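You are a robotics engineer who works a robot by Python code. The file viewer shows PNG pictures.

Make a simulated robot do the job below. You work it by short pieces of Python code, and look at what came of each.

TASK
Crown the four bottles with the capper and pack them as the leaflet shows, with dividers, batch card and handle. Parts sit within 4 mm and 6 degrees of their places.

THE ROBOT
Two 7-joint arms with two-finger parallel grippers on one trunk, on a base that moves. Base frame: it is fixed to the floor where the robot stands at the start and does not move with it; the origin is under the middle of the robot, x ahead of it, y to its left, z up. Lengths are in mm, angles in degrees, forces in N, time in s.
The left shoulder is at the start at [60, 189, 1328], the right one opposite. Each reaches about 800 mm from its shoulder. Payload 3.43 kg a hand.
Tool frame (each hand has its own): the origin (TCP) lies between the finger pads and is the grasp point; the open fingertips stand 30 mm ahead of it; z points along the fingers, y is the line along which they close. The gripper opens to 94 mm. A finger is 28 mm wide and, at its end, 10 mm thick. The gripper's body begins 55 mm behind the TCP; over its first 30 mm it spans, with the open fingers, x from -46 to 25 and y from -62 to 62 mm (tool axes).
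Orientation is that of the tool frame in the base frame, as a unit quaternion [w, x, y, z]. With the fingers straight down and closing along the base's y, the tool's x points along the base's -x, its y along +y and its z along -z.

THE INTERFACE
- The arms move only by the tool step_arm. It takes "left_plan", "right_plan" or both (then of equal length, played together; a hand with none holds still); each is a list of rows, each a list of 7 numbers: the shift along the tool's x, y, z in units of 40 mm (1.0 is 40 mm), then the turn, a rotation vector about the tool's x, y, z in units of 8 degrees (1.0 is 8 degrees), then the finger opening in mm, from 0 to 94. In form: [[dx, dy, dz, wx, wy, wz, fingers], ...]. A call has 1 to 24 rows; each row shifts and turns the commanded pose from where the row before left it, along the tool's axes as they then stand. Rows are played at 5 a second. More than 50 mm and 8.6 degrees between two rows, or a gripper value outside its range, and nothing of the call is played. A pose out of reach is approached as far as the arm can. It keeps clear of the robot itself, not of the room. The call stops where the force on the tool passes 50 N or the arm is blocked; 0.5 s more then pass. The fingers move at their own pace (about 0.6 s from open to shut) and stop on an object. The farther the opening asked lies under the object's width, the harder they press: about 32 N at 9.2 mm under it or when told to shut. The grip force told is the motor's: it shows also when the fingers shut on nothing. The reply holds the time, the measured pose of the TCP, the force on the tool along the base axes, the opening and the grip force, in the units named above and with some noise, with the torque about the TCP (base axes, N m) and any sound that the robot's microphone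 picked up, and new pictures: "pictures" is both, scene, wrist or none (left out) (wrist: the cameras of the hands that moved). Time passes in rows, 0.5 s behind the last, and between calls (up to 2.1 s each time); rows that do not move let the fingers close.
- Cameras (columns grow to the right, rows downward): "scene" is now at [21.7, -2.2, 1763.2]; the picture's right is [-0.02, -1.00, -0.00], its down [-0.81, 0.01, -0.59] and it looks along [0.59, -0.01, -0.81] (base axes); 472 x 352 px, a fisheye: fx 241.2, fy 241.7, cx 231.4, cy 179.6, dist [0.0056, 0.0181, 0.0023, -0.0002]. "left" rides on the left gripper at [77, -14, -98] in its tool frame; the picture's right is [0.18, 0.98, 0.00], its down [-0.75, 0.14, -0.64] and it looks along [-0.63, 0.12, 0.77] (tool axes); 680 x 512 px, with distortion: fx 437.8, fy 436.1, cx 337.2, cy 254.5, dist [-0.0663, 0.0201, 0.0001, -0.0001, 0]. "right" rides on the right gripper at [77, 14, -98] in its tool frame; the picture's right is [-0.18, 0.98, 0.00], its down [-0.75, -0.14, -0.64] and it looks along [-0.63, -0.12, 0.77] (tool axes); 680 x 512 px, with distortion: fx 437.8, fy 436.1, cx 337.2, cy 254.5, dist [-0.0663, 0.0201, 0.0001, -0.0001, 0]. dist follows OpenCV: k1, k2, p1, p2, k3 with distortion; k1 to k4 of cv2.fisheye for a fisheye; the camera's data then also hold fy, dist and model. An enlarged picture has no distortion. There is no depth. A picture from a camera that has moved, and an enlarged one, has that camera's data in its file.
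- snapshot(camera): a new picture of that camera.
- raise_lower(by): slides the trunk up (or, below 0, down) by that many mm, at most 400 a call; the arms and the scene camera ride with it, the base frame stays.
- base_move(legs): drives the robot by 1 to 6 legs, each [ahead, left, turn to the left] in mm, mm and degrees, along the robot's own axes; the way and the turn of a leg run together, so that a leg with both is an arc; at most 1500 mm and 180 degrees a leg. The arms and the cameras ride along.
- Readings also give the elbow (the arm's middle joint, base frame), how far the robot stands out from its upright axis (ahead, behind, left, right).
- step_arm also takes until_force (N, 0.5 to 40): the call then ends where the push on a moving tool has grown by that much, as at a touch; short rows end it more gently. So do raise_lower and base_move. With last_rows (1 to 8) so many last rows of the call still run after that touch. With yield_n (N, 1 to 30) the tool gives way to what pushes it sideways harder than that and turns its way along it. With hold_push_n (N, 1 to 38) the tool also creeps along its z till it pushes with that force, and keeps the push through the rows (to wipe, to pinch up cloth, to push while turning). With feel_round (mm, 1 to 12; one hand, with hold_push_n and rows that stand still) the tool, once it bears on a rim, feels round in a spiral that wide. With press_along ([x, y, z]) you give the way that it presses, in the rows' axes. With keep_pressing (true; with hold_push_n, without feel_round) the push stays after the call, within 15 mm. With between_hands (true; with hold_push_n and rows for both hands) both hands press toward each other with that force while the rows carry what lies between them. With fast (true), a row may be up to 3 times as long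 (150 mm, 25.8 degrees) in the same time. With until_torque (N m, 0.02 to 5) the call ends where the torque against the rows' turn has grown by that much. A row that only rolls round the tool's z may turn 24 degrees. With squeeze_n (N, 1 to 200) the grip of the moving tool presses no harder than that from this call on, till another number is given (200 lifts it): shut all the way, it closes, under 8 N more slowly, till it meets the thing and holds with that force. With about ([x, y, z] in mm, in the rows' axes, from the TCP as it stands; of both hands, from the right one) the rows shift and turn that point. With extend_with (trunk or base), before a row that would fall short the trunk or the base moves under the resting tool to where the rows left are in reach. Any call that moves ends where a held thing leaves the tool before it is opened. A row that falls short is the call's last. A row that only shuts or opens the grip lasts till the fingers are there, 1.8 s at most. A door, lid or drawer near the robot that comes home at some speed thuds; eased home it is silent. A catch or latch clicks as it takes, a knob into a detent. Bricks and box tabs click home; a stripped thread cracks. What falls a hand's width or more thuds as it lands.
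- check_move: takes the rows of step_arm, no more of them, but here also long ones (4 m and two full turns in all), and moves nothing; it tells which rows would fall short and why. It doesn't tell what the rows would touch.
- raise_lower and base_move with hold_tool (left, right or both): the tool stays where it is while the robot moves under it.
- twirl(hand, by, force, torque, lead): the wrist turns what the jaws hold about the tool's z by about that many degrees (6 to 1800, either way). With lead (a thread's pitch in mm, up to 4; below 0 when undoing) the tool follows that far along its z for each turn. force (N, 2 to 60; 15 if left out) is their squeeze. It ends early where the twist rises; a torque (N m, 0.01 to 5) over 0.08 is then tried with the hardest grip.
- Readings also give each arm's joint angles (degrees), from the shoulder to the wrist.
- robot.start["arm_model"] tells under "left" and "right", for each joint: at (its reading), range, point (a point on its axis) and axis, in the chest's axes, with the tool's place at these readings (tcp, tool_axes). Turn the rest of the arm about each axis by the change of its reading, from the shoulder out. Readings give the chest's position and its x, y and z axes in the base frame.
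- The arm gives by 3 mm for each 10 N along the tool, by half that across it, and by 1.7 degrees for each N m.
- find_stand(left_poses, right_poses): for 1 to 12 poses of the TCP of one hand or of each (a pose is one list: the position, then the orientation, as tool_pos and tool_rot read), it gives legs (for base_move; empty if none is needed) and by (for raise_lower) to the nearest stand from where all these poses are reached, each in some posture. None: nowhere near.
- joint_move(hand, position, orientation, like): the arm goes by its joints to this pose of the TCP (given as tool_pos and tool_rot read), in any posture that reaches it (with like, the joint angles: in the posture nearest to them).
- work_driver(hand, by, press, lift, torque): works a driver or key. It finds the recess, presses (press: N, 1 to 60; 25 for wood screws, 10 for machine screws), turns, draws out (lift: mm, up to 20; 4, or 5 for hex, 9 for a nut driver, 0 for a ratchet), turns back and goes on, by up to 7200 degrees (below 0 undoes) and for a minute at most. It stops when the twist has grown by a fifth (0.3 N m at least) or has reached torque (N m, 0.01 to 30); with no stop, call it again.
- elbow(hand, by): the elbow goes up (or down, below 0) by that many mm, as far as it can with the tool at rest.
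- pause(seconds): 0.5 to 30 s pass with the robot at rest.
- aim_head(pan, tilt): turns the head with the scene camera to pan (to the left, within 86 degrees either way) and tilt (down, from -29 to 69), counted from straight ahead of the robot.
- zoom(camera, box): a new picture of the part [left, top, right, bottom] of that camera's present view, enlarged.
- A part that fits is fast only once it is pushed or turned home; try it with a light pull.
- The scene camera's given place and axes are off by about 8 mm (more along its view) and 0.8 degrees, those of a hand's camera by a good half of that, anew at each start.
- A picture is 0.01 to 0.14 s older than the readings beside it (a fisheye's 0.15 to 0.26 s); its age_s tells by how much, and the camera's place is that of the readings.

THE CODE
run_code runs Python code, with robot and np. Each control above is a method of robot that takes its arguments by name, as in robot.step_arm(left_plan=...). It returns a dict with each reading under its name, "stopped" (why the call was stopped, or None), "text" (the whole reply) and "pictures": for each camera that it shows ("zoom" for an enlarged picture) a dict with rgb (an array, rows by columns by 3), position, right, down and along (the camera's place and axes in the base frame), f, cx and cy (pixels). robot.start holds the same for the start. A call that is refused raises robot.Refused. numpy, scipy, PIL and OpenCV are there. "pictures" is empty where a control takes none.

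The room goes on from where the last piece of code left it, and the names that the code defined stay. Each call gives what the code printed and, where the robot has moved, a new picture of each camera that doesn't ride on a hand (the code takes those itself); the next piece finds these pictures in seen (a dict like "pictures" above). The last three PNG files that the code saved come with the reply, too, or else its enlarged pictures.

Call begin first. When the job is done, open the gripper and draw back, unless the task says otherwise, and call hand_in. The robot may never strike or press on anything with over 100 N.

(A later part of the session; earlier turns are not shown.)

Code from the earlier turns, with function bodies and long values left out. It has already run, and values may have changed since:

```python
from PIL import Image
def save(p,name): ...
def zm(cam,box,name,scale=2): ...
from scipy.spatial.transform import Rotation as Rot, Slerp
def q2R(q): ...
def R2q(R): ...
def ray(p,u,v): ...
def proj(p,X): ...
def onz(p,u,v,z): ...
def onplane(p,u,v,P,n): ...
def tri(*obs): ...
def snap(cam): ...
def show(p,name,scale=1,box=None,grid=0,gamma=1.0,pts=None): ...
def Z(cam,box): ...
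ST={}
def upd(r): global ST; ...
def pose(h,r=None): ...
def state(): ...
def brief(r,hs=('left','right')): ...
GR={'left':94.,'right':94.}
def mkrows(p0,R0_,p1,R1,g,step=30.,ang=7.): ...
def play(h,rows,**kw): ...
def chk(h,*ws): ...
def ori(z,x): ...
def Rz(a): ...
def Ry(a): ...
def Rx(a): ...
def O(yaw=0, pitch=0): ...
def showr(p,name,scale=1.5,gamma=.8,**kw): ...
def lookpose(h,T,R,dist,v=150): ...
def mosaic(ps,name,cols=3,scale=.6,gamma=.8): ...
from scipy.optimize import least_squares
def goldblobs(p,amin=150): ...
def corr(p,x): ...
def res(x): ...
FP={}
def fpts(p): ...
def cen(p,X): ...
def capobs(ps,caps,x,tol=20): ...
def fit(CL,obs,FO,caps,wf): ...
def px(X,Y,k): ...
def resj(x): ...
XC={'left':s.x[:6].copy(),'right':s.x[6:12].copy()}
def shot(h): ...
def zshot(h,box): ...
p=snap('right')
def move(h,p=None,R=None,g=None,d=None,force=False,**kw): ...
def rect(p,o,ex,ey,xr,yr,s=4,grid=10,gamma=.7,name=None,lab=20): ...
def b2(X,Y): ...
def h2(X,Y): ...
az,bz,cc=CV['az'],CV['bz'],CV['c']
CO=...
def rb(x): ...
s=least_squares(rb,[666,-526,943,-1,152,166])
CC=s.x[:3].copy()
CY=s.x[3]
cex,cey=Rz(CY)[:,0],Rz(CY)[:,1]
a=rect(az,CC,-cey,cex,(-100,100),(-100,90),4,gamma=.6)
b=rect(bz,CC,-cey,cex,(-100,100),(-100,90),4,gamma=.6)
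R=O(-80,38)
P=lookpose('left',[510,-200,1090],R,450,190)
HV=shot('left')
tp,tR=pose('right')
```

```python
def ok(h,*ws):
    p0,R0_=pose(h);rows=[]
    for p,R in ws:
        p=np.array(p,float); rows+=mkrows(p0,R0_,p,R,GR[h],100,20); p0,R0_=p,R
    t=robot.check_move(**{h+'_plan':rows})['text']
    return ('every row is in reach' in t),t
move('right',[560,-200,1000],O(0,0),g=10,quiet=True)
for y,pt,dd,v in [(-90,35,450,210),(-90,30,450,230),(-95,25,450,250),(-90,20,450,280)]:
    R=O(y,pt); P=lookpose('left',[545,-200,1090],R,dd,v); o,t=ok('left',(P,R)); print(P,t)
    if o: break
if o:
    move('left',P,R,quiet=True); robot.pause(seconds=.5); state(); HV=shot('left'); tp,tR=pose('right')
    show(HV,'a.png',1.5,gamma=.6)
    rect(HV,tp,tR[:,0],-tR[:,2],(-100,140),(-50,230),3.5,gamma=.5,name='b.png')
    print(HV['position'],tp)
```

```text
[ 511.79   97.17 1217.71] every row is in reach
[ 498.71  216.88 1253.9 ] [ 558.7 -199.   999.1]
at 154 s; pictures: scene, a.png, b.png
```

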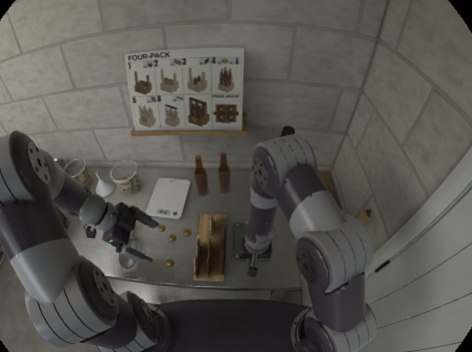

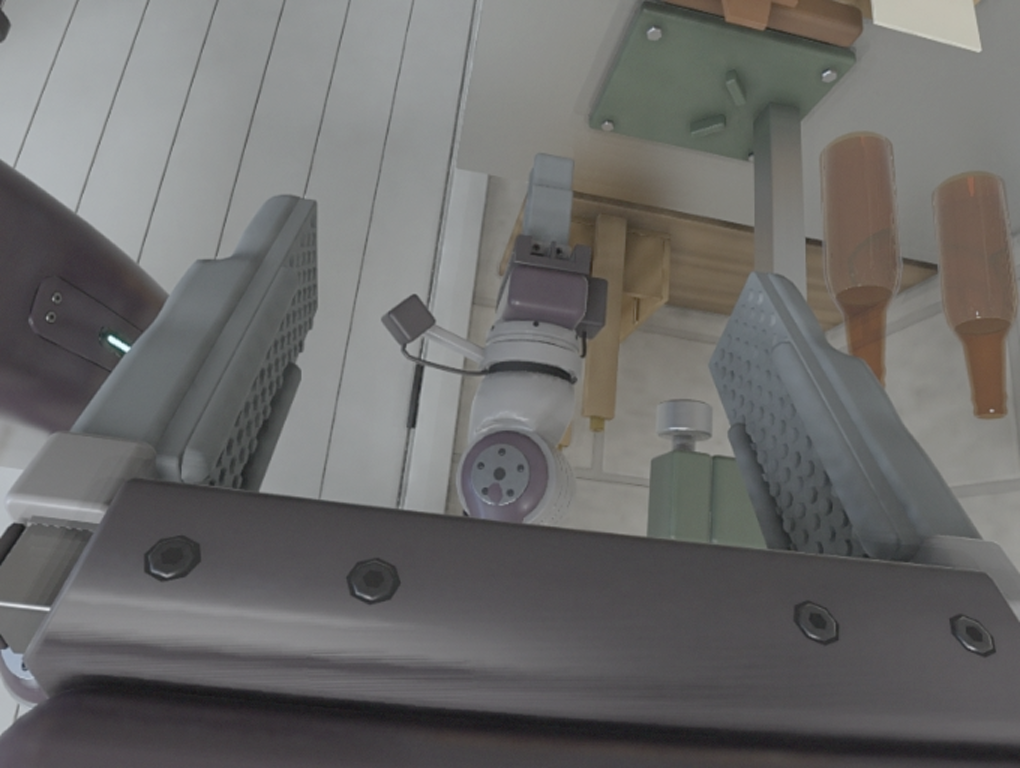

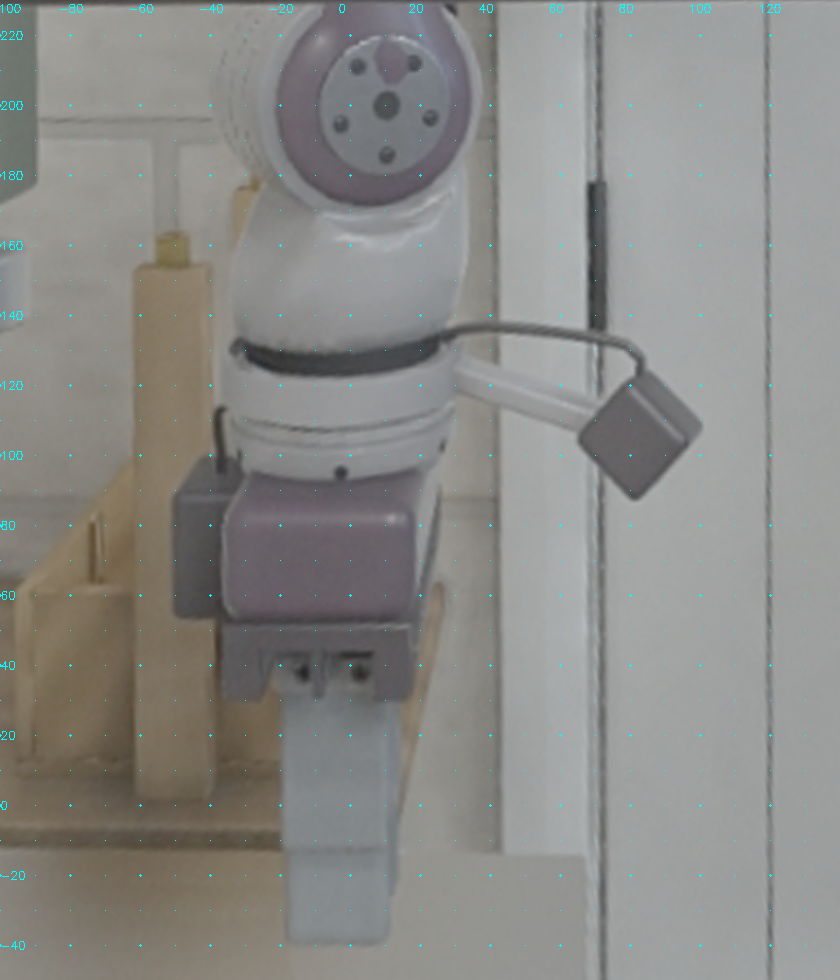

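```python
move('left',[600,260,1100],O(-90,35),quiet=True)
move('right',[540,-200,1060],quiet=True)
Rg=O(-1.85,0)
move('right',[560,-60,1060],Rg,g=24,quiet=True)
move('right',[627.8,0.2,1010],Rg,g=24,fix=2)
p=shot('right'); tp,tR=pose('right')
show(p,'a.png',3,box=(200,0,520,340),gamma=.7,pts=[[647.2,-.3,963.5],[625.3,.3,963.5],[674,-1.3,941.5],[573.5,1.9,963.5],tp+tR@[14,0,30],tp+tR@[-14,0,30]])
```

```text
Traceback (most recent call last):
  File "code36", line 2, in <module>
    move('left',[600,260,1100],O(-90,35),quiet=True)
    ~~~~^^^^^^^^^^^^^^^^^^^^^^^^^^^^^^^^^^^^^^^^^^^^
  File "code24", line 31, in move
    if 'every row is in reach' not in c['text']: raise RuntimeError(c['text'])
                                                 ^^^^^^^^^^^^^^^^^^^^^^^^^^^^^
RuntimeError: left hand would fall short: row 4 (row 4: joint 6 at its end (1 is at the shoulder); short by 51.0 mm and 0.0 degrees; another posture of the arm reaches the last pose; with extend_with the robot looks for a place from which the rows are in reach)
at 154 s; pictures: scene
```

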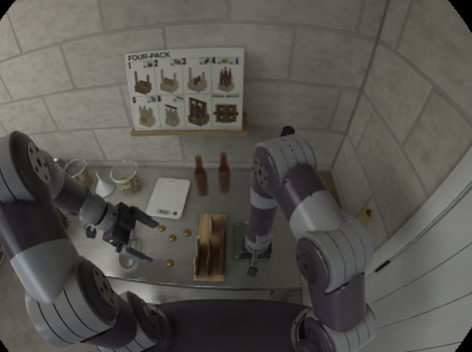

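```python
move('left',[600,200,1080],O(-85,30),quiet=True)
move('right',[540,-200,1060],quiet=True)
Rg=O(-1.85,0)
move('right',[560,-60,1060],Rg,g=24,quiet=True)
move('right',[627.8,0.2,1010],Rg,g=24,fix=2)
p=shot('right'); tp,tR=pose('right')
show(p,'a.png',3,box=(200,0,520,340),gamma=.7,pts=[[647.2,-.3,963.5],[625.3,.3,963.5],[674,-1.3,941.5],[573.5,1.9,963.5],tp+tR@[14,0,30],tp+tR@[-14,0,30]])
```

```text
t=161 stop=None
 right p=[ 627.9    2.1 1009.3] z=[ 0.     0.002 -1.   ] y=[0.034 0.999 0.002] F=[-0.4  0.7  0.5] T=[ 0.    0.   -0.02] w=23.9 g=0.1
 right joints allow a turn about the tool's z of: [130.0, -210.0]
at 161 s; pictures: scene, a.png
```

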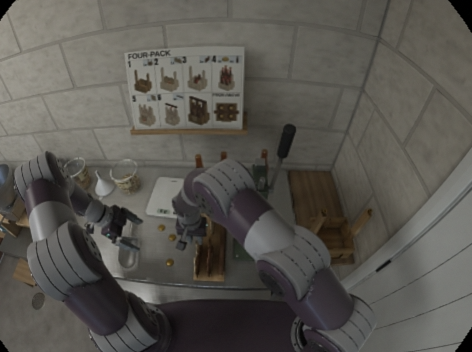

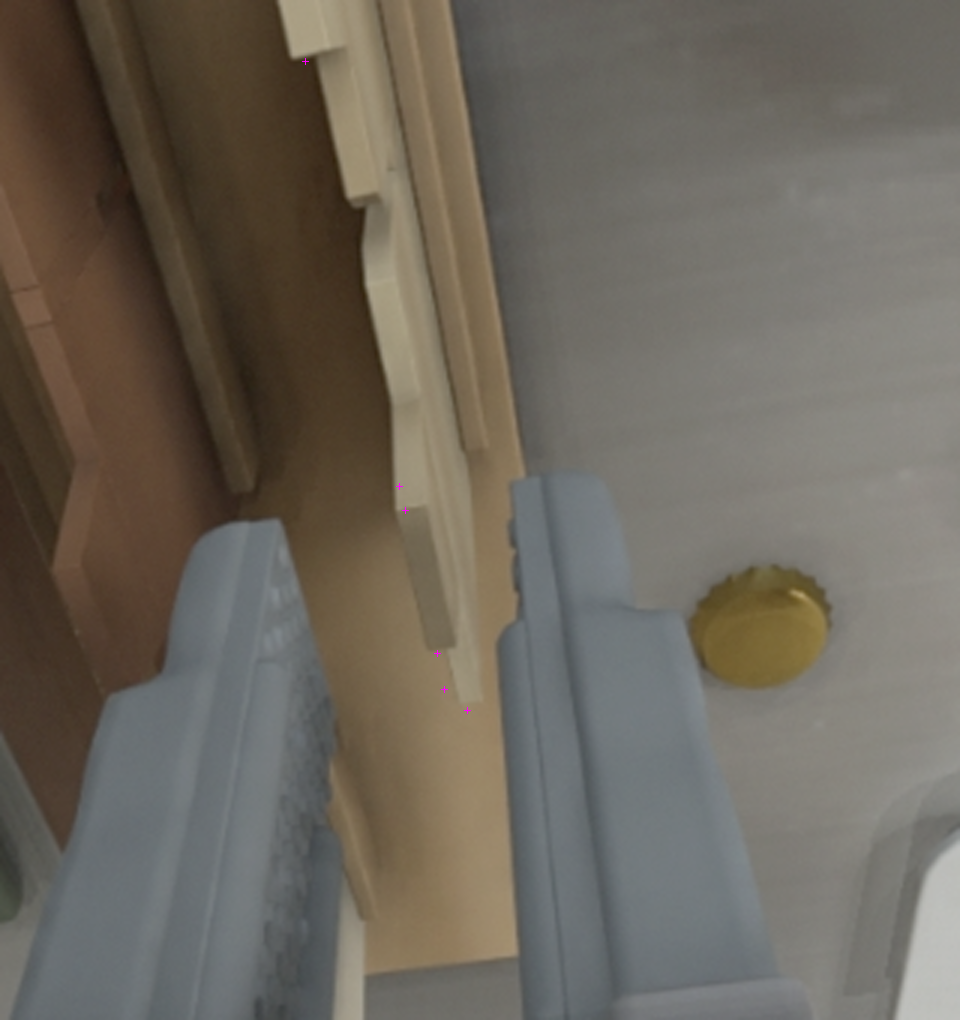

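```python
for i in range(3): state(); print(pose('right')[0],ST['chest position'])
for d in ([0,-2,0],[0,-1,0],[0,1,0],[1,0,0],[-1,0,0],[0,0,-1],[0,0,1]):
    a=pose('right')[0]; move('right',d=d,quiet=True); b=pose('right')[0]; state(); c=pose('right')[0]; print(d,b-a,c-a,c)
```

```text
[ 628.     2.1 1009.3] [221.8, -123.7, 1326.8]
[ 628.     2.1 1009.2] [221.8, -123.7, 1326.8]
[ 628.     2.1 1009.2] [221.8, -123.7, 1326.8]
[0, -2, 0] [-0.4 -3.8 -1.5] [-0.4 -3.7 -1.5] [ 627.6   -1.6 1007.7]
[0, -1, 0] [0.1 0.  0. ] [0.1 0.  0. ] [ 627.7   -1.6 1007.7]
[0, 1, 0] [-0.1  0.   0. ] [0. 0. 0.] [ 627.7   -1.6 1007.7]
[1, 0, 0] [0.4 2.7 0. ] [0.3 2.6 0. ] [ 628.     1.  1007.7]
[-1, 0, 0] [0.  0.1 0. ] [0. 0. 0.] [ 628.     1.  1007.7]
[0, 0, -1] [-0.8  0.  -1. ] [-0.8  0.  -1. ] [ 627.2    1.  1006.7]
[0, 0, 1] [0. 0. 0.] [0. 0. 0.] [ 627.2    1.  1006.7]
at 169 s; pictures: scene
```

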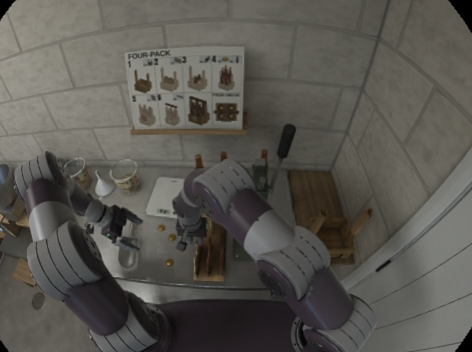

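```python
def settle(h,P,R,tol=0.7,atol=0.3,n=8,gain=.6,w=(1,1,1)):
    P=np.array(P,float)
    for i in range(n):
        p0,R0_=pose(h); e=P-p0; rv=Rot.from_matrix(R0_.T@R).as_rotvec()
        if np.linalg.norm(e*w)<tol and np.degrees(np.linalg.norm(rv))<atol: break
        g=gain if np.linalg.norm(e)<4 else .9
        r=play(h,mkrows(p0,R0_,p0+g*e,R0_@Rot.from_rotvec(g*rv).as_matrix(),GR[h]))
        if r['stopped']: raise RuntimeError(r['stopped'])
    p0,R0_=pose(h); print('settled',h,i,'err',p0-P,np.degrees(Rot.from_matrix(R0_@R.T).as_rotvec()))
def grip(h,g,n=1,**kw):
    GR[h]=g; r=upd(robot.step_arm(**{h+'_plan':[[0,0,0,0,0,0,g]]*n},**kw)); return r
G1=np.array([627.8,0.6,963.5])
move('right',G1,Rg,step=12,until_force=6); settle('right',G1,Rg)
r=grip('right',0,3); brief(r,['right'])
p=shot('right'); show(p,'a.png',2,box=(150,0,560,340),gamma=.7)
p=shot('left'); show(p,'b.png',2,box=(100,0,600,370),gamma=.7)
```

```text
t=171 stop=None
 right p=[626.4  -0.2 964.3] z=[-0.002  0.    -1.   ] y=[ 0.034  0.999 -0.   ] F=[-0.5 -0.3 -0.8] T=[-0.02 -0.01  0.01] w=23.9 g=0.0
 right joints allow a turn about the tool's z of: [130.0, -210.0]
settled right 6 err [-0.5  0.1  0. ] [-0.12 -0.11  0.02]
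t=175 stop=None
 right p=[627.4   0.7 963.5] z=[ 0.002 -0.002 -1.   ] y=[ 0.032  0.999 -0.002] F=[0.4 0.  0.3] T=[-0.01 -0.03 -0.01] w=7.0 g=31.7
 left_mean force: [-0.14, 0.1, -0.03]
 right_mean force: [-0.08, -0.22, 0.21]
 right joints allow a turn about the tool's z of: [130.0, -210.0]
at 175 s; pictures: scene, a.png, b.png
```

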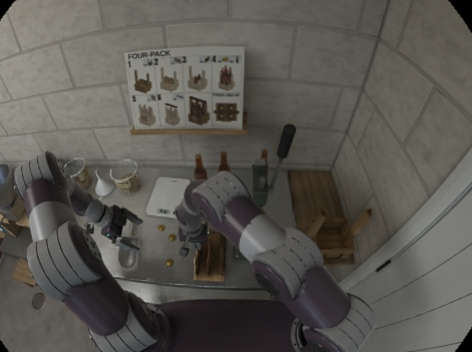

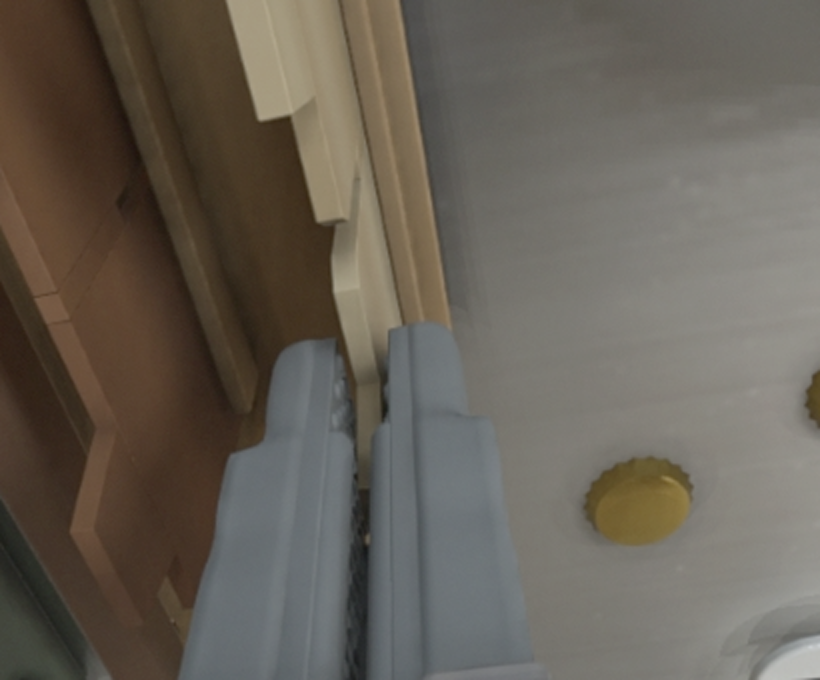

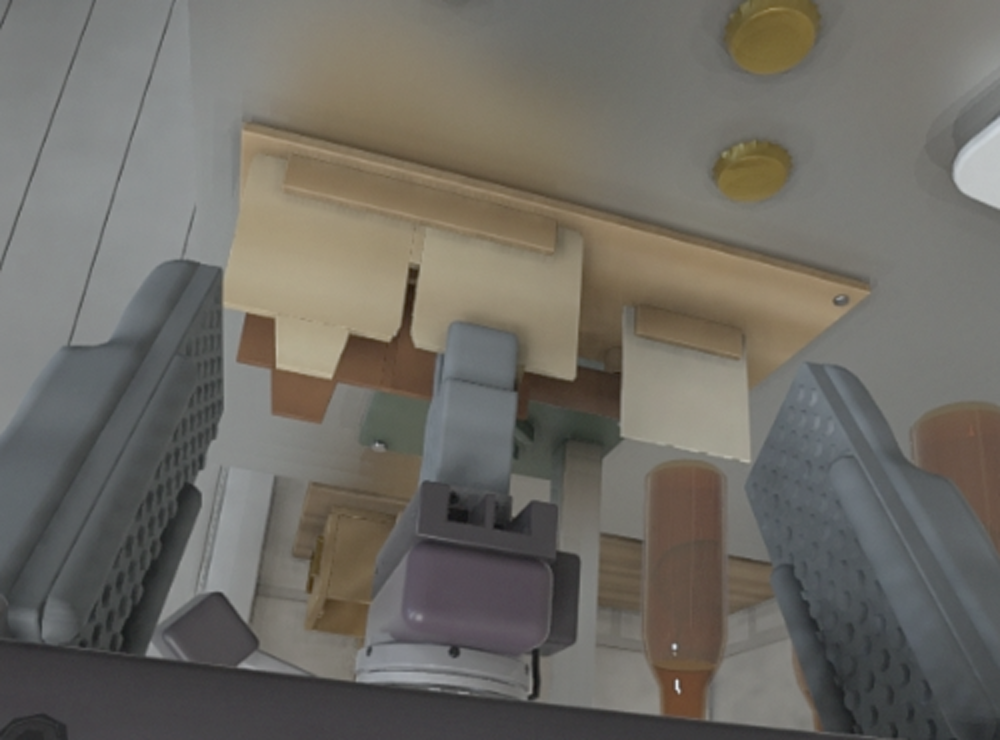

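```python
r=grip('left',0,5); brief(r,['left'])
p=zshot('left',[280,130,440,340]); show(p,'a.png',1.5,gamma=.7)
p=zshot('right',[270,130,400,300]); show(p,'b.png',1.5,gamma=.7)
r=grip('left',94,4)
```

```text
t=178 stop=None
 left p=[ 598.8  200.1 1079.8] z=[ 0.044 -0.503 -0.863] y=[ 0.996  0.088 -0.   ] F=[0.1 0.7 0.1] T=[-0.02 -0.04 -0.01] w=0.2 g=25.5
 left_mean force: [-0.09, 0.07, 0.09]
 right_mean force: [0.07, 0.03, 0.23]
 left joints allow a turn about the tool's z of: [20.0, -320.0]
at 179 s; pictures: scene, a.png, b.png
```

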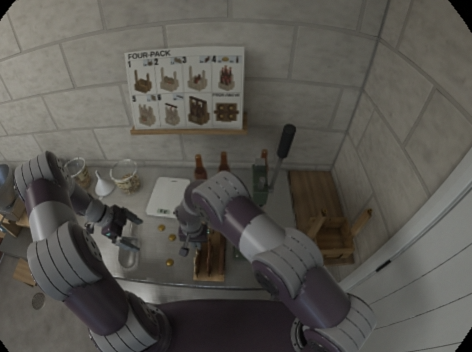

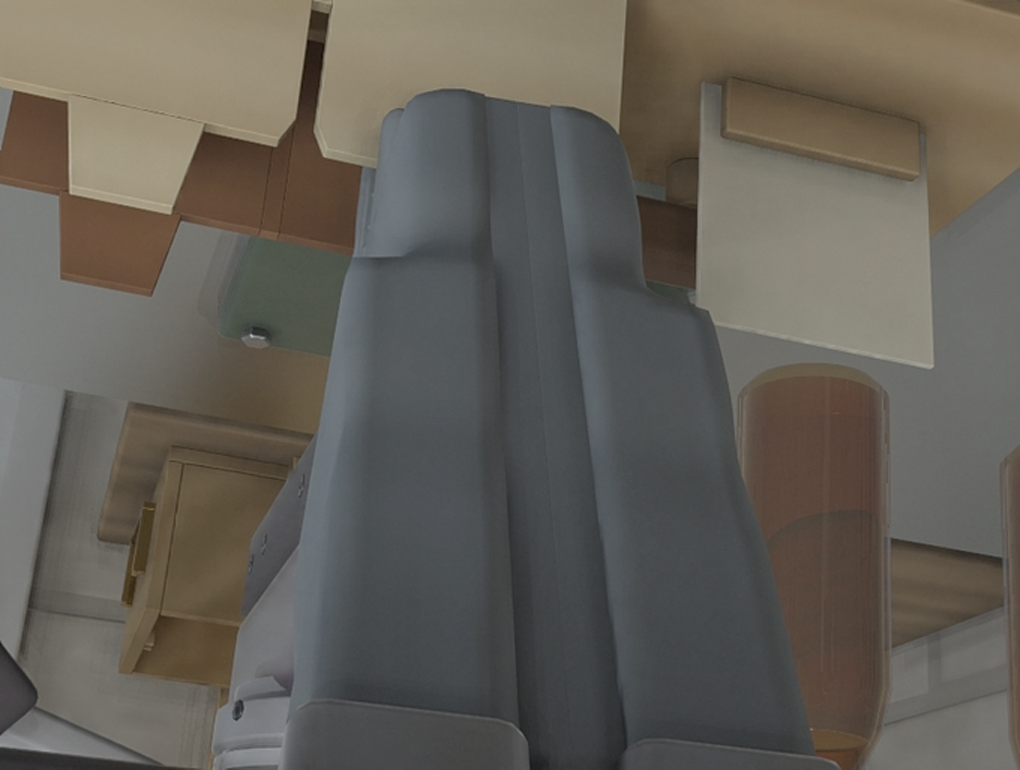

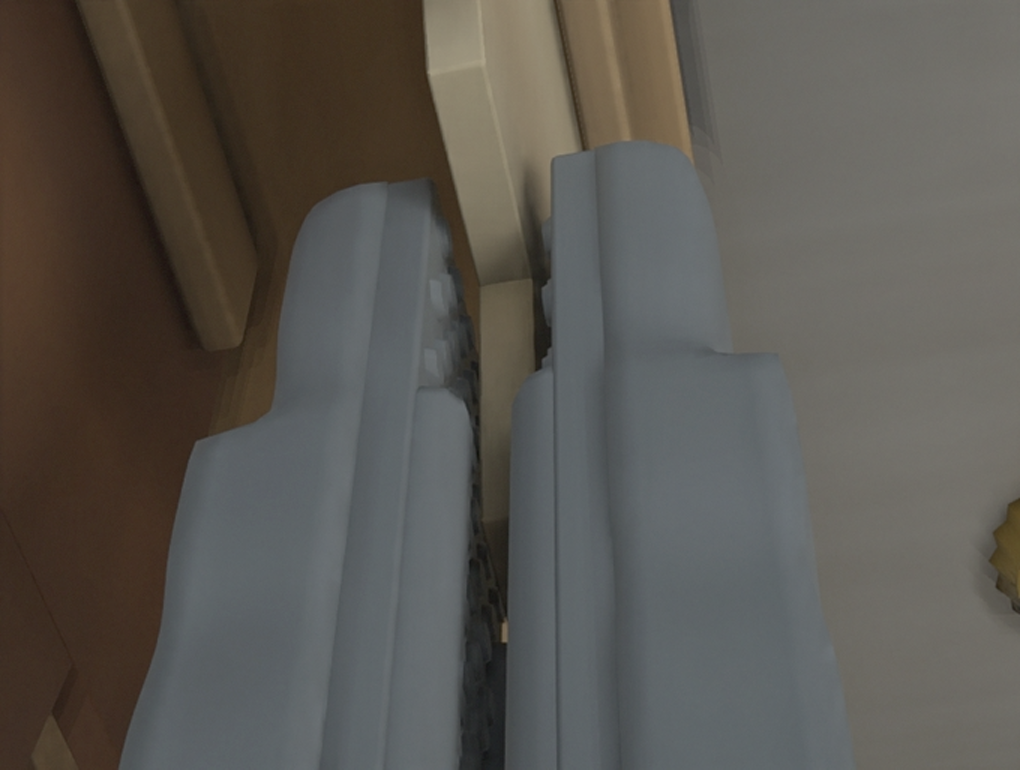

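```python
p=corr(FP['right',40],XC['right']); tp,tR=FP['right',40]['tp'],FP['right',40]['tR']
for uv in [px(325,733,1),px(350,736,1),px(358,593,1),px(737,529,1),px(737,690,1),px(748,660,1)]:
    print(tR.T@(onplane(p,*uv,tp+tR[:,0]*13.6,tR[:,0])-tp))
r=grip('right',20,3)
G1=np.array([628.3,0.6,977.5])
move('right',G1,Rg,step=12); settle('right',G1,Rg)
r=grip('right',0,3); brief(r,['right'])
p=zshot('right',[270,60,400,260]); show(p,'b.png',1.5,gamma=.7)
```

```text
[ 13.6  -21.37   3.09]
[ 13.6  -18.73   1.94]
[ 13.6  -21.85  29.76]
[13.6  20.22 30.16]
[13.6  17.51  0.04]
[13.6  18.93  4.6 ]
t=181 stop=None
 right p=[630.4   0.7 976.4] z=[-0.    -0.002 -1.   ] y=[ 0.03   1.    -0.002] F=[-0.2 -0.1  0.1] T=[0.02 0.   0.  ] w=20.4 g=0.0
 right joints allow a turn about the tool's z of: [130.0, -210.0]
settled right 7 err [-1.5  0.9 -1.7] [-0.11  0.12 -0.21]
t=186 stop=None
 right p=[626.8   1.5 975.7] z=[-0.002 -0.004 -1.   ] y=[ 0.034  0.999 -0.004] F=[-0.4 -0.1 -0.5] T=[-0.01  0.01  0.07] w=2.8 g=31.6
 left_mean force: [-0.31, -0.29, -0.09]
 right_mean force: [0.0, -0.29, -0.42]
 right joints allow a turn about the tool's z of: [130.0, -210.0]
at 186 s; pictures: scene, b.png
```

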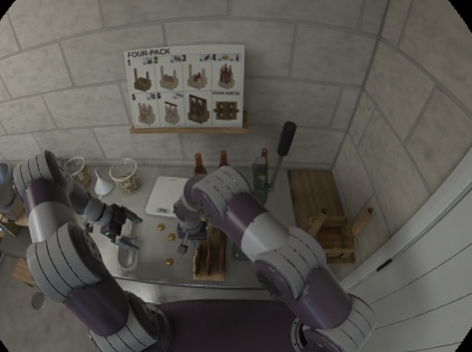

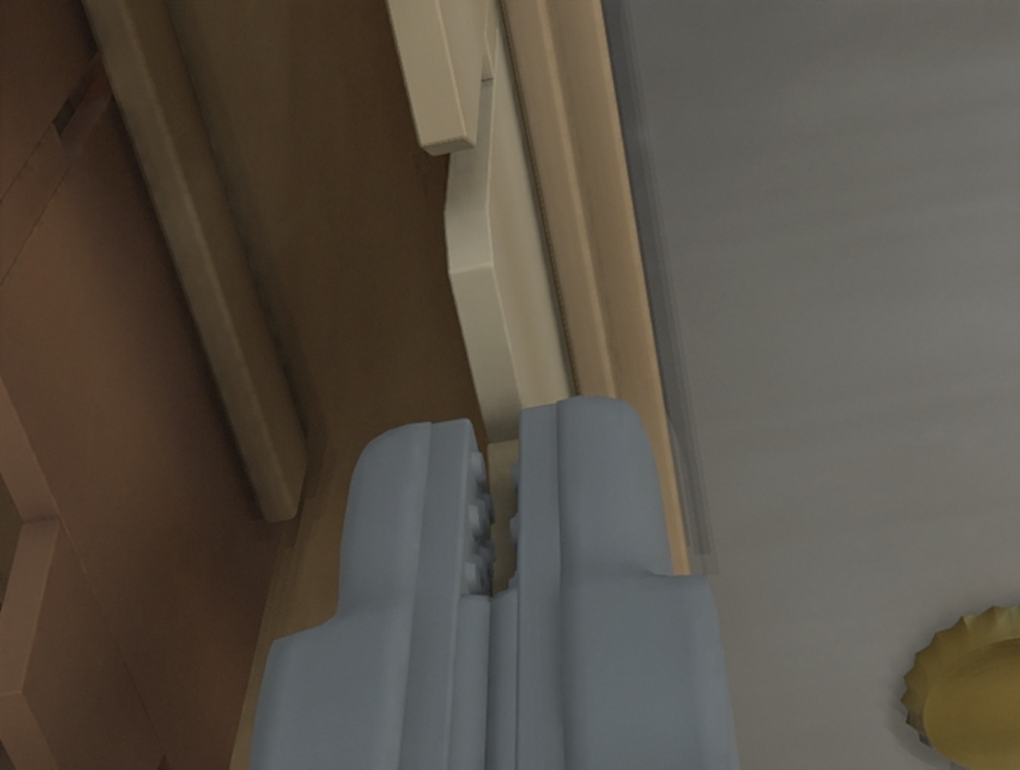

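```python
tp,tR=pose('right'); print('divider bottom centre in tool',tR.T@(np.array([599.8,1.2,866.5])-tp))
move('right',d=[0,0,25],step=8,until_force=8)
move('right',d=[0,0,90],step=20,quiet=True); state(); brief(ST,['right'])
move('left',[600,190,1150],O(-85,35),quiet=True); state()
tp,tR=pose('right'); p=shot('left'); 
u=proj(p,tp+tR@[27,0,70])[0]; print(u)
pz=zshot('left',[u[0]-140,max(0,u[1]-105),u[0]+140,u[1]+105])
rect(pz,tp+tR[:,1]*1.7,tR[:,0],-tR[:,2],(-70,120),(-125,10),6,name='a.png')
```

```text
divider bottom centre in tool [ 26.76  -0.78 109.26]
t=188 stop=None
 right p=[ 628.9    1.7 1003.4] z=[-0.002 -0.002 -1.   ] y=[ 0.036  0.999 -0.002] F=[-0.1  0.2  0.6] T=[ 0.02  0.01 -0.01] w=2.8 g=32.0
 right joints allow a turn about the tool's z of: [130.0, -210.0]
t=190 stop=None
 right p=[ 628.4   -0.2 1093. ] z=[-0.002 -0.002 -1.   ] y=[ 0.036  0.999 -0.002] F=[-0.3 -0.6  0.5] T=[-0.02 -0.01  0.03] w=2.8 g=31.9
 left_mean force: [-0.03, -0.23, -0.17]
 right_mean force: [-0.06, -0.02, -0.43]
[306.69 152.4 ]
at 191 s; pictures: scene, a.png
```

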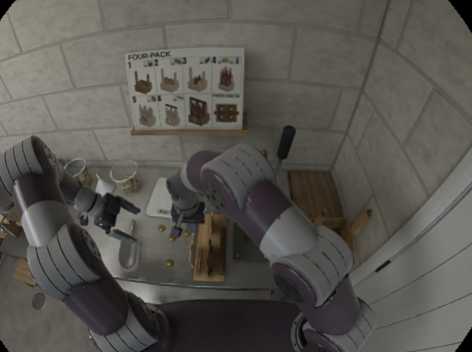

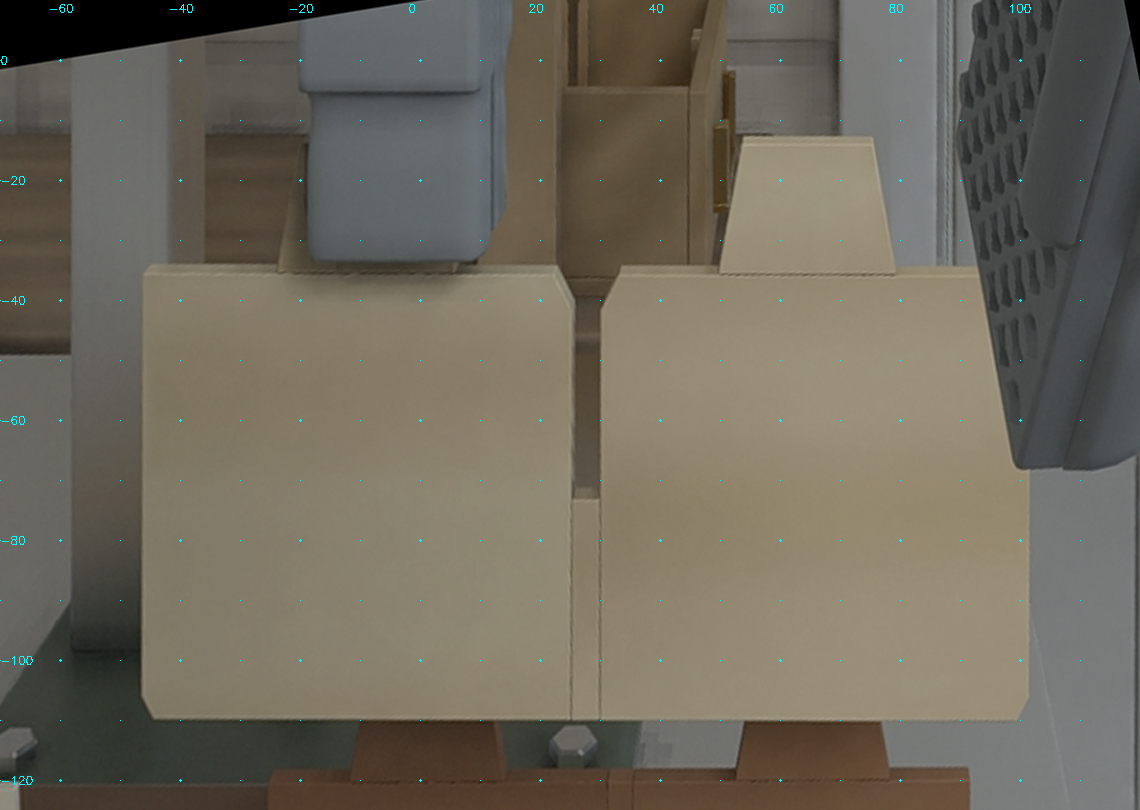

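```python
state(); tp,tR=pose('right')
pz=zshot('right',[260,0,400,200])
show(pz,'a.png',1.5,gamma=.7,pts=[tp+tR@np.array([x,y,z]) for y in (-1.7,1.7) for x,z in [(33.3,35.7),(22.3,35.7),(53.7,14),(50,35.7),(6,35.7)]])
def tool_on(p,u,v,h,axis,val):
    tp,tR=pose(h); return tR.T@(onplane(p,u,v,tp+tR[:,axis]*val,tR[:,axis])-tp)
```

```text
at 192 s; pictures: scene, a.png
```

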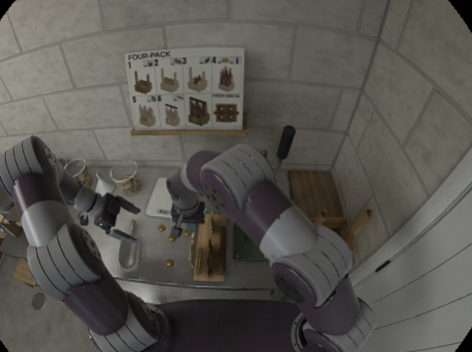

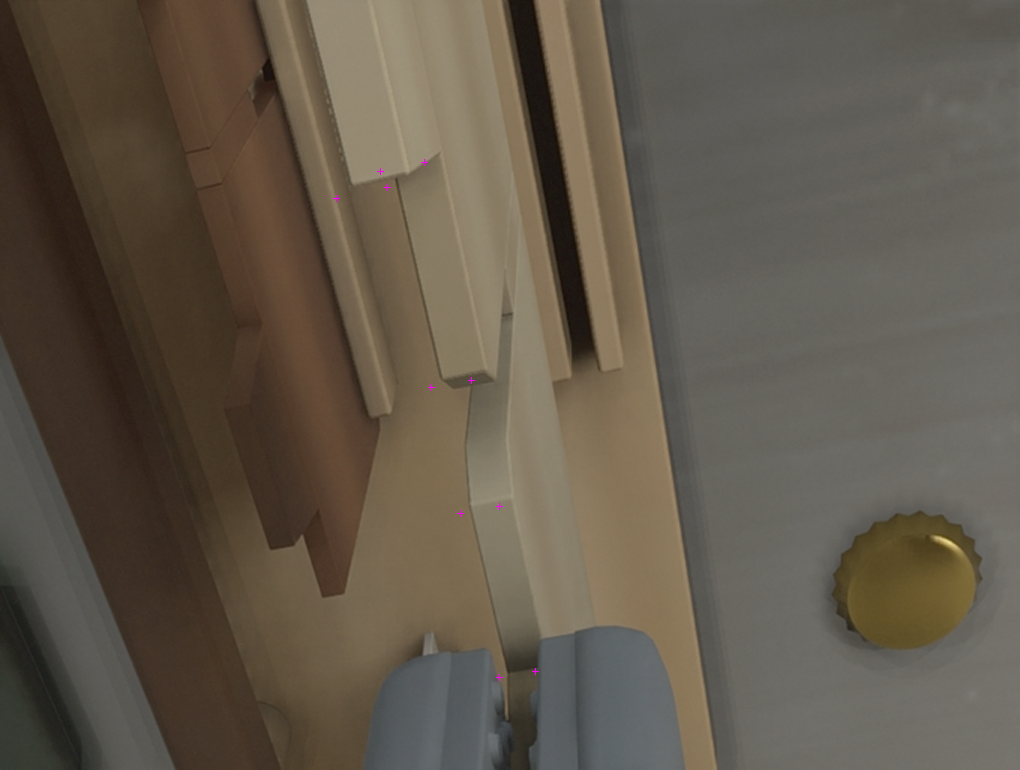

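```python
def s15(X,Y): return (X/1.5-.17,Y/1.5-.17)
for uv,z in [((379,179),14),((468,375),35.7),((491,501),35.7),((523,671),35.7)]: print(tool_on(pz,*s15(*uv),'right',2,z))
move('left',[560,300,1150],O(-40,15),quiet=True)
Rc=O(-90+CY,0)
def crate(x,y,z): return np.array([CC[0],CC[1],0])+Rz(CY)@np.array([x,y,z])
print(ok('right',([530,-100,1150],Rg),([520,-330,1230],O(-30,0)),([560,-480,1240],Rc),(crate(0,-27.6,1240),Rc),(crate(0,-27.6,1060),Rc),(crate(0,-27.6,975),Rc)))
```

```text
[54.27  1.3  14.  ]
[33.72  1.5  35.7 ]
[22.82  1.13 35.7 ]
[ 6.19  0.64 35.7 ]
(True, 'every row is in reach')
at 194 s; pictures: scene
```

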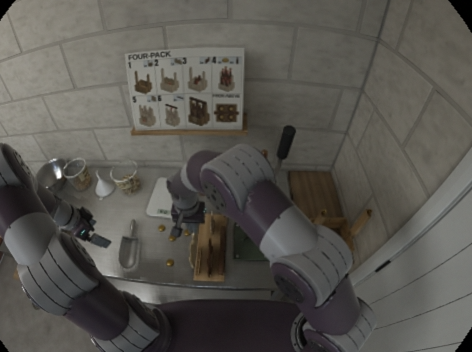

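```python
move('right',[540,-100,1150],Rg,quiet=True)
move('right',[540,-200,1150],Rc,quiet=True)
move('left',[556,120,1190],O(-90,35),quiet=True); state()
tp,tR=pose('right'); p=shot('left'); print(tR.T@(p['position']-tp))
u=proj(p,tp+tR@[40,0,60])[0]; print(u)
pe=zshot('left',[u[0]-100,max(0,u[1]-110),u[0]+100,u[1]+70])
show(pe,'a.png',2,gamma=.7,pts=[tp+tR@np.array([x,y,z]) for y in (0,) for x,z in [(101.5,35.7),(101.5,106),(75.5,14),(53.7,14),(33.3,35.7),(22.3,35.7),(6,35.7)]])
```

```text
[434.95 -11.29 -71.59]
[293.34 222.5 ]
at 201 s; pictures: scene, a.png
```

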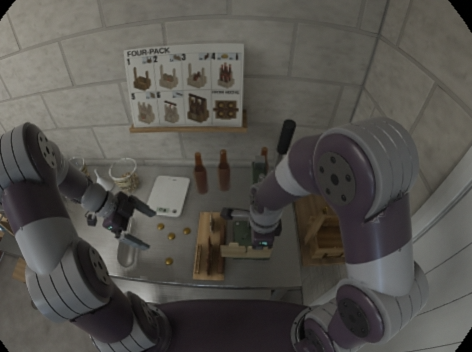

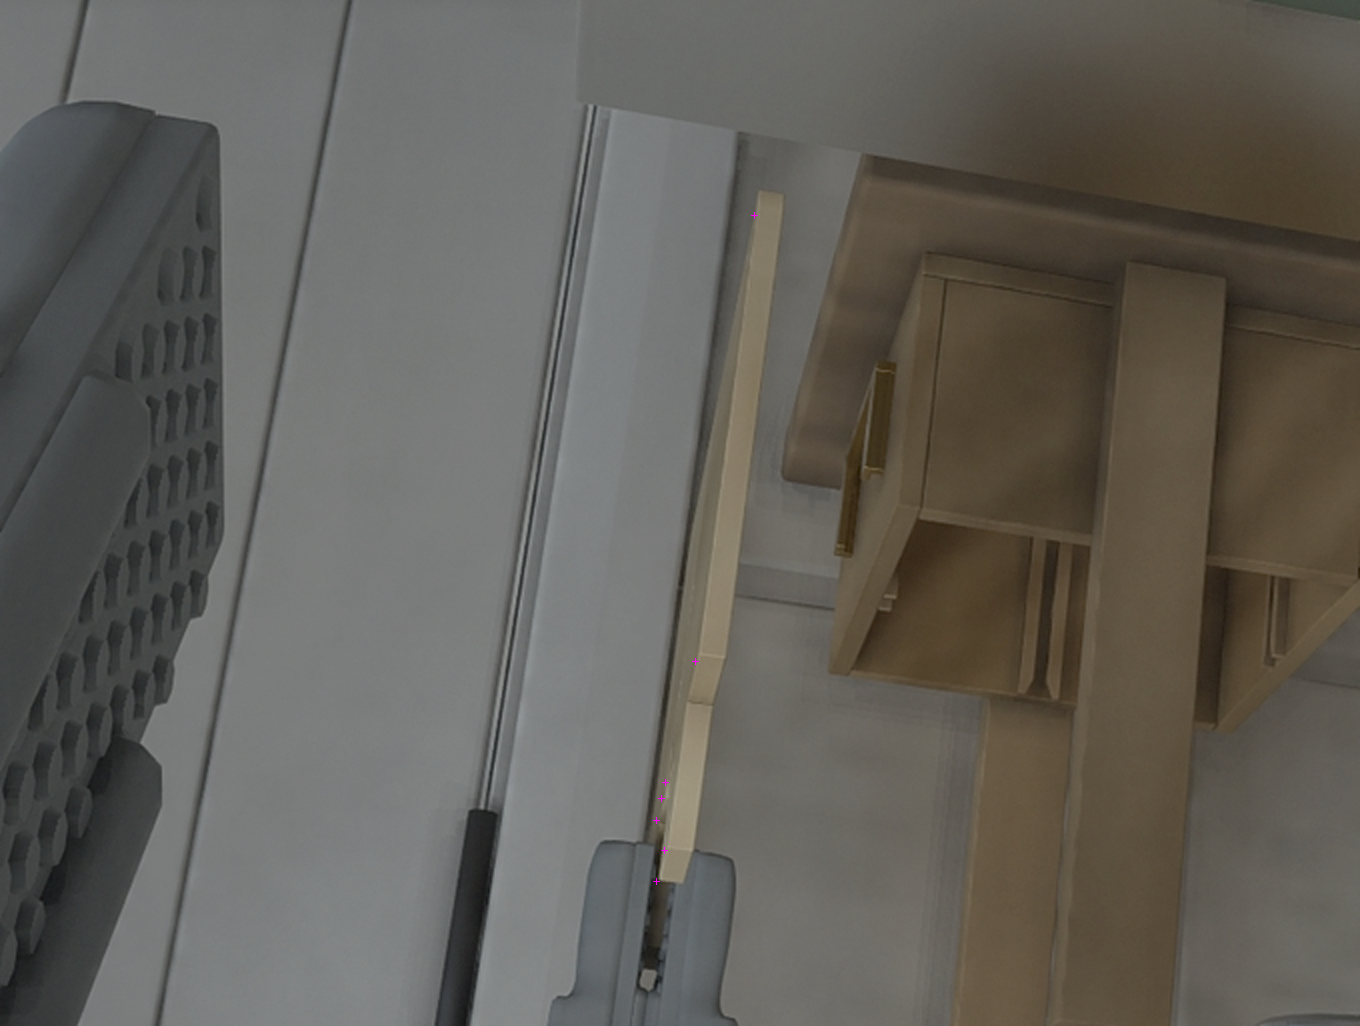

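```python
move('right',[530,-330,1240],Rc,quiet=True)
move('right',[560,-520,1245],Rc,quiet=True)
move('right',crate(0,-27.6,1245),Rc)
robot.pause(seconds=.5)
p=shot('right'); show(p,'a.png',2,box=(100,0,600,370),gamma=.6,pts=[crate(x,y,CC[2]) for x in (-75.3,0,75.3) for y in (-82.8,0,82.8)])
p=zshot('left',[250,130,500,360]); PL1=p; show(p,'b.png',2,gamma=.6,pts=[crate(x,y,CC[2]) for x in (-75.3,0,75.3) for y in (-82.8,82.8)])
```

```text
Traceback (most recent call last):
  File "code46", line 4, in <module>
    move('right',crate(0,-27.6,1245),Rc)
    ~~~~^^^^^^^^^^^^^^^^^^^^^^^^^^^^^^^^
  File "code24", line 31, in move
    if 'every row is in reach' not in c['text']: raise RuntimeError(c['text'])
                                                 ^^^^^^^^^^^^^^^^^^^^^^^^^^^^^
RuntimeError: right hand would fall short: row 2 (row 2: joint 3, 6 at its end (1 is at the shoulder); short by 20.0 mm and 1.0 degrees; the last pose is in reach with the trunk moved by 50.0 mm; with extend_with the robot looks for a place from which the rows are in reach)
at 205 s; pictures: scene
```

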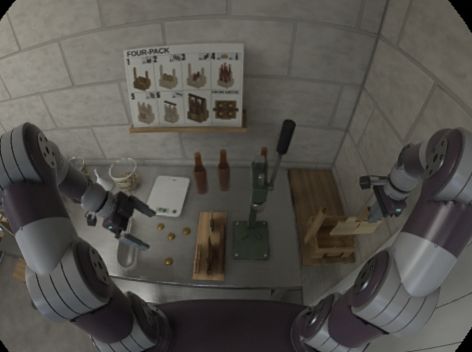

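```python
upd(robot.raise_lower(by=65)); print(ST['chest position'])
move('left',[556,120,1190],O(-90,35),quiet=True)
move('right',[560,-520,1240],Rc,quiet=True)
move('right',crate(0,-27.6,1235),Rc)
robot.pause(seconds=.5)
p=shot('right'); show(p,'a.png',2,box=(100,0,600,370),gamma=.6,pts=[crate(x,y,CC[2]) for x in (-75.3,0,75.3) for y in (-82.8,0,82.8)])
p=zshot('left',[250,130,500,360]); PL1=p; show(p,'b.png',2,gamma=.6,pts=[crate(x,y,CC[2]) for x in (-75.3,0,75.3) for y in (-82.8,82.8)])
```

```text
[221.6, -126.6, 1381.7]
t=211 stop=None
 right p=[ 665.9 -554.3 1236.6] z=[ 0.003 -0.    -1.   ] y=[ 1.    -0.028  0.003] F=[-0.3  0.5 -0.9] T=[ 0.    0.01 -0.03] w=2.8 g=32.4
 right joints allow a turn about the tool's z of: [110.0, -230.0]
at 211 s; pictures: scene, a.png, b.png
```

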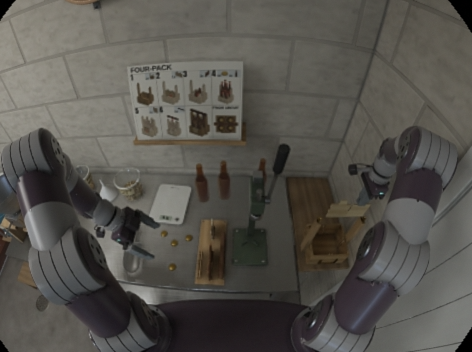

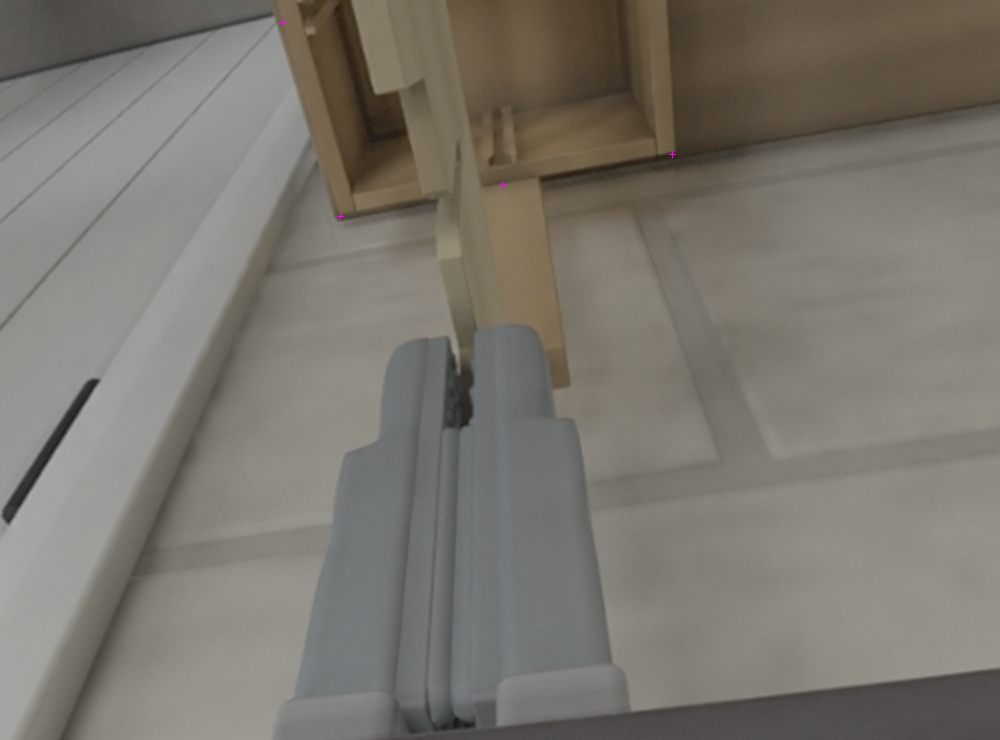

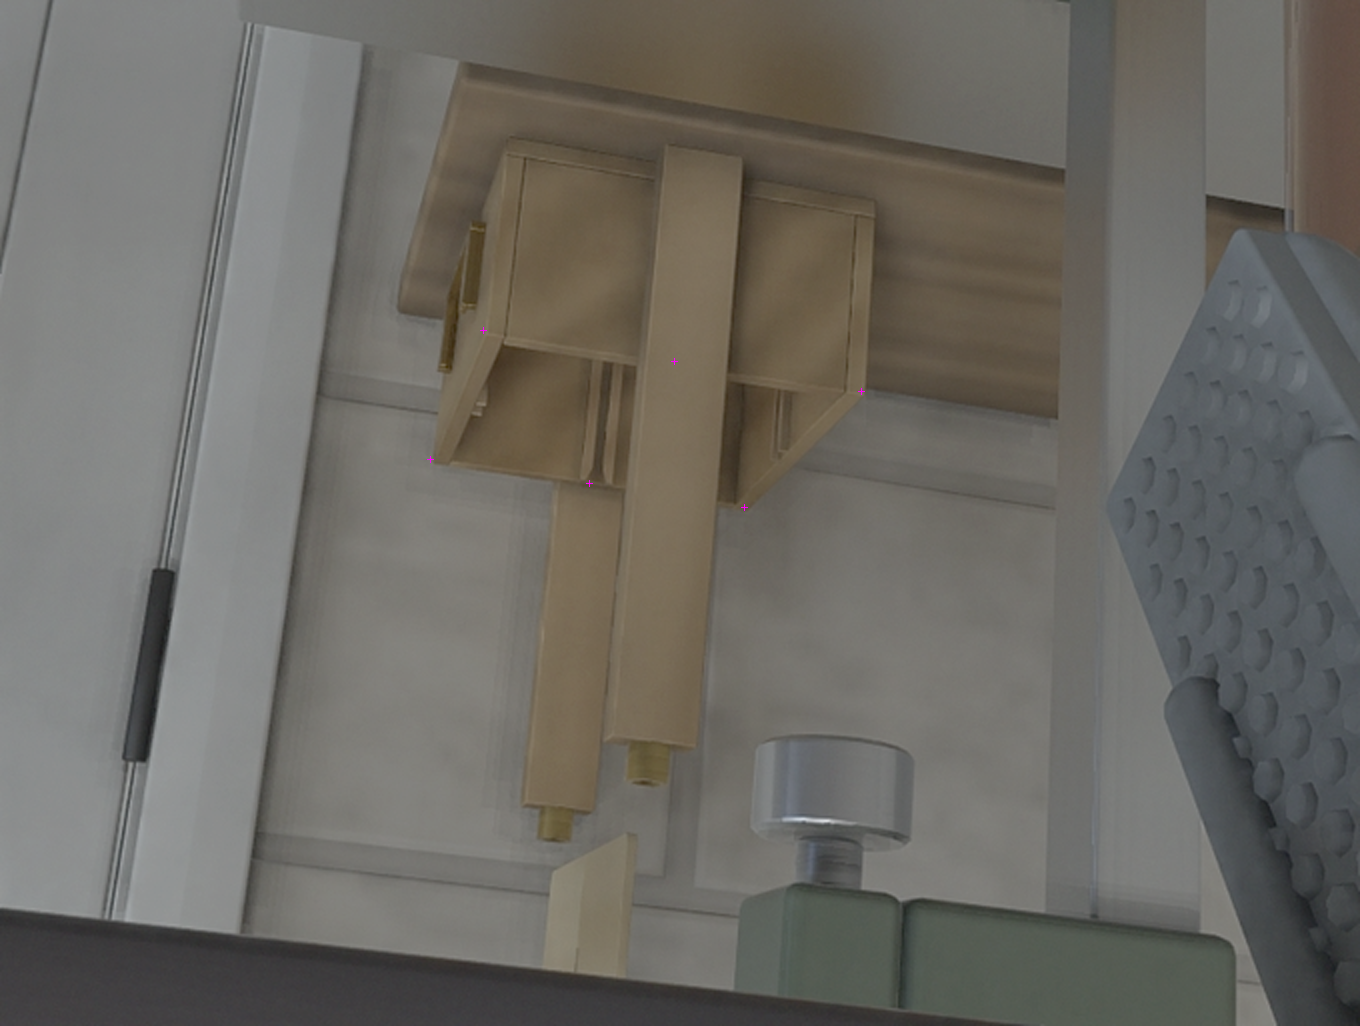

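```python
PL1['uvs']=1
r=move('right',crate(0,-27.6,1150),Rc,step=15,until_force=4)
r=move('right',crate(0,-27.6,1060),Rc,step=15,until_force=4)
settle('right',crate(0,-27.6,1060),Rc,w=(1,1,.3))
state(); tp,tR=pose('right')
p=zshot('right',[270,60,430,200]); show(p,'a.png',2,gamma=.6,pts=[crate(x,y,CC[2]) for x in (-2.3,2.3) for y in (-75,-70)]+[tp+tR@np.array([x,1.7,z]) for x,z in [(-46.3,106),(-44,110),(27.6,110),(0,110)]])
p=zshot('left',[310,180,430,290]); show(p,'b.png',2,gamma=.6)
```

```text
t=215 stop=None
 right p=[ 667.2 -552.6 1149.7] z=[ 0.001  0.001 -1.   ] y=[ 1.    -0.028  0.001] F=[0.5 0.  0. ] T=[ 0.   -0.01  0.02] w=2.8 g=32.1
 right joints allow a turn about the tool's z of: [110.0, -230.0]
t=219 stop=None
 right p=[ 666.1 -555.6 1059.7] z=[ 0.  0. -1.] y=[ 1.    -0.021  0.   ] F=[ 0.1 -0.1  0.4] T=[-0.02  0.02  0.01] w=2.8 g=32.0
 right joints allow a turn about the tool's z of: [110.0, -230.0]
settled right 7 err [-0.84  0.25  0.4 ] [0.17 0.32 0.18]
at 224 s; pictures: scene, a.png, b.png
```

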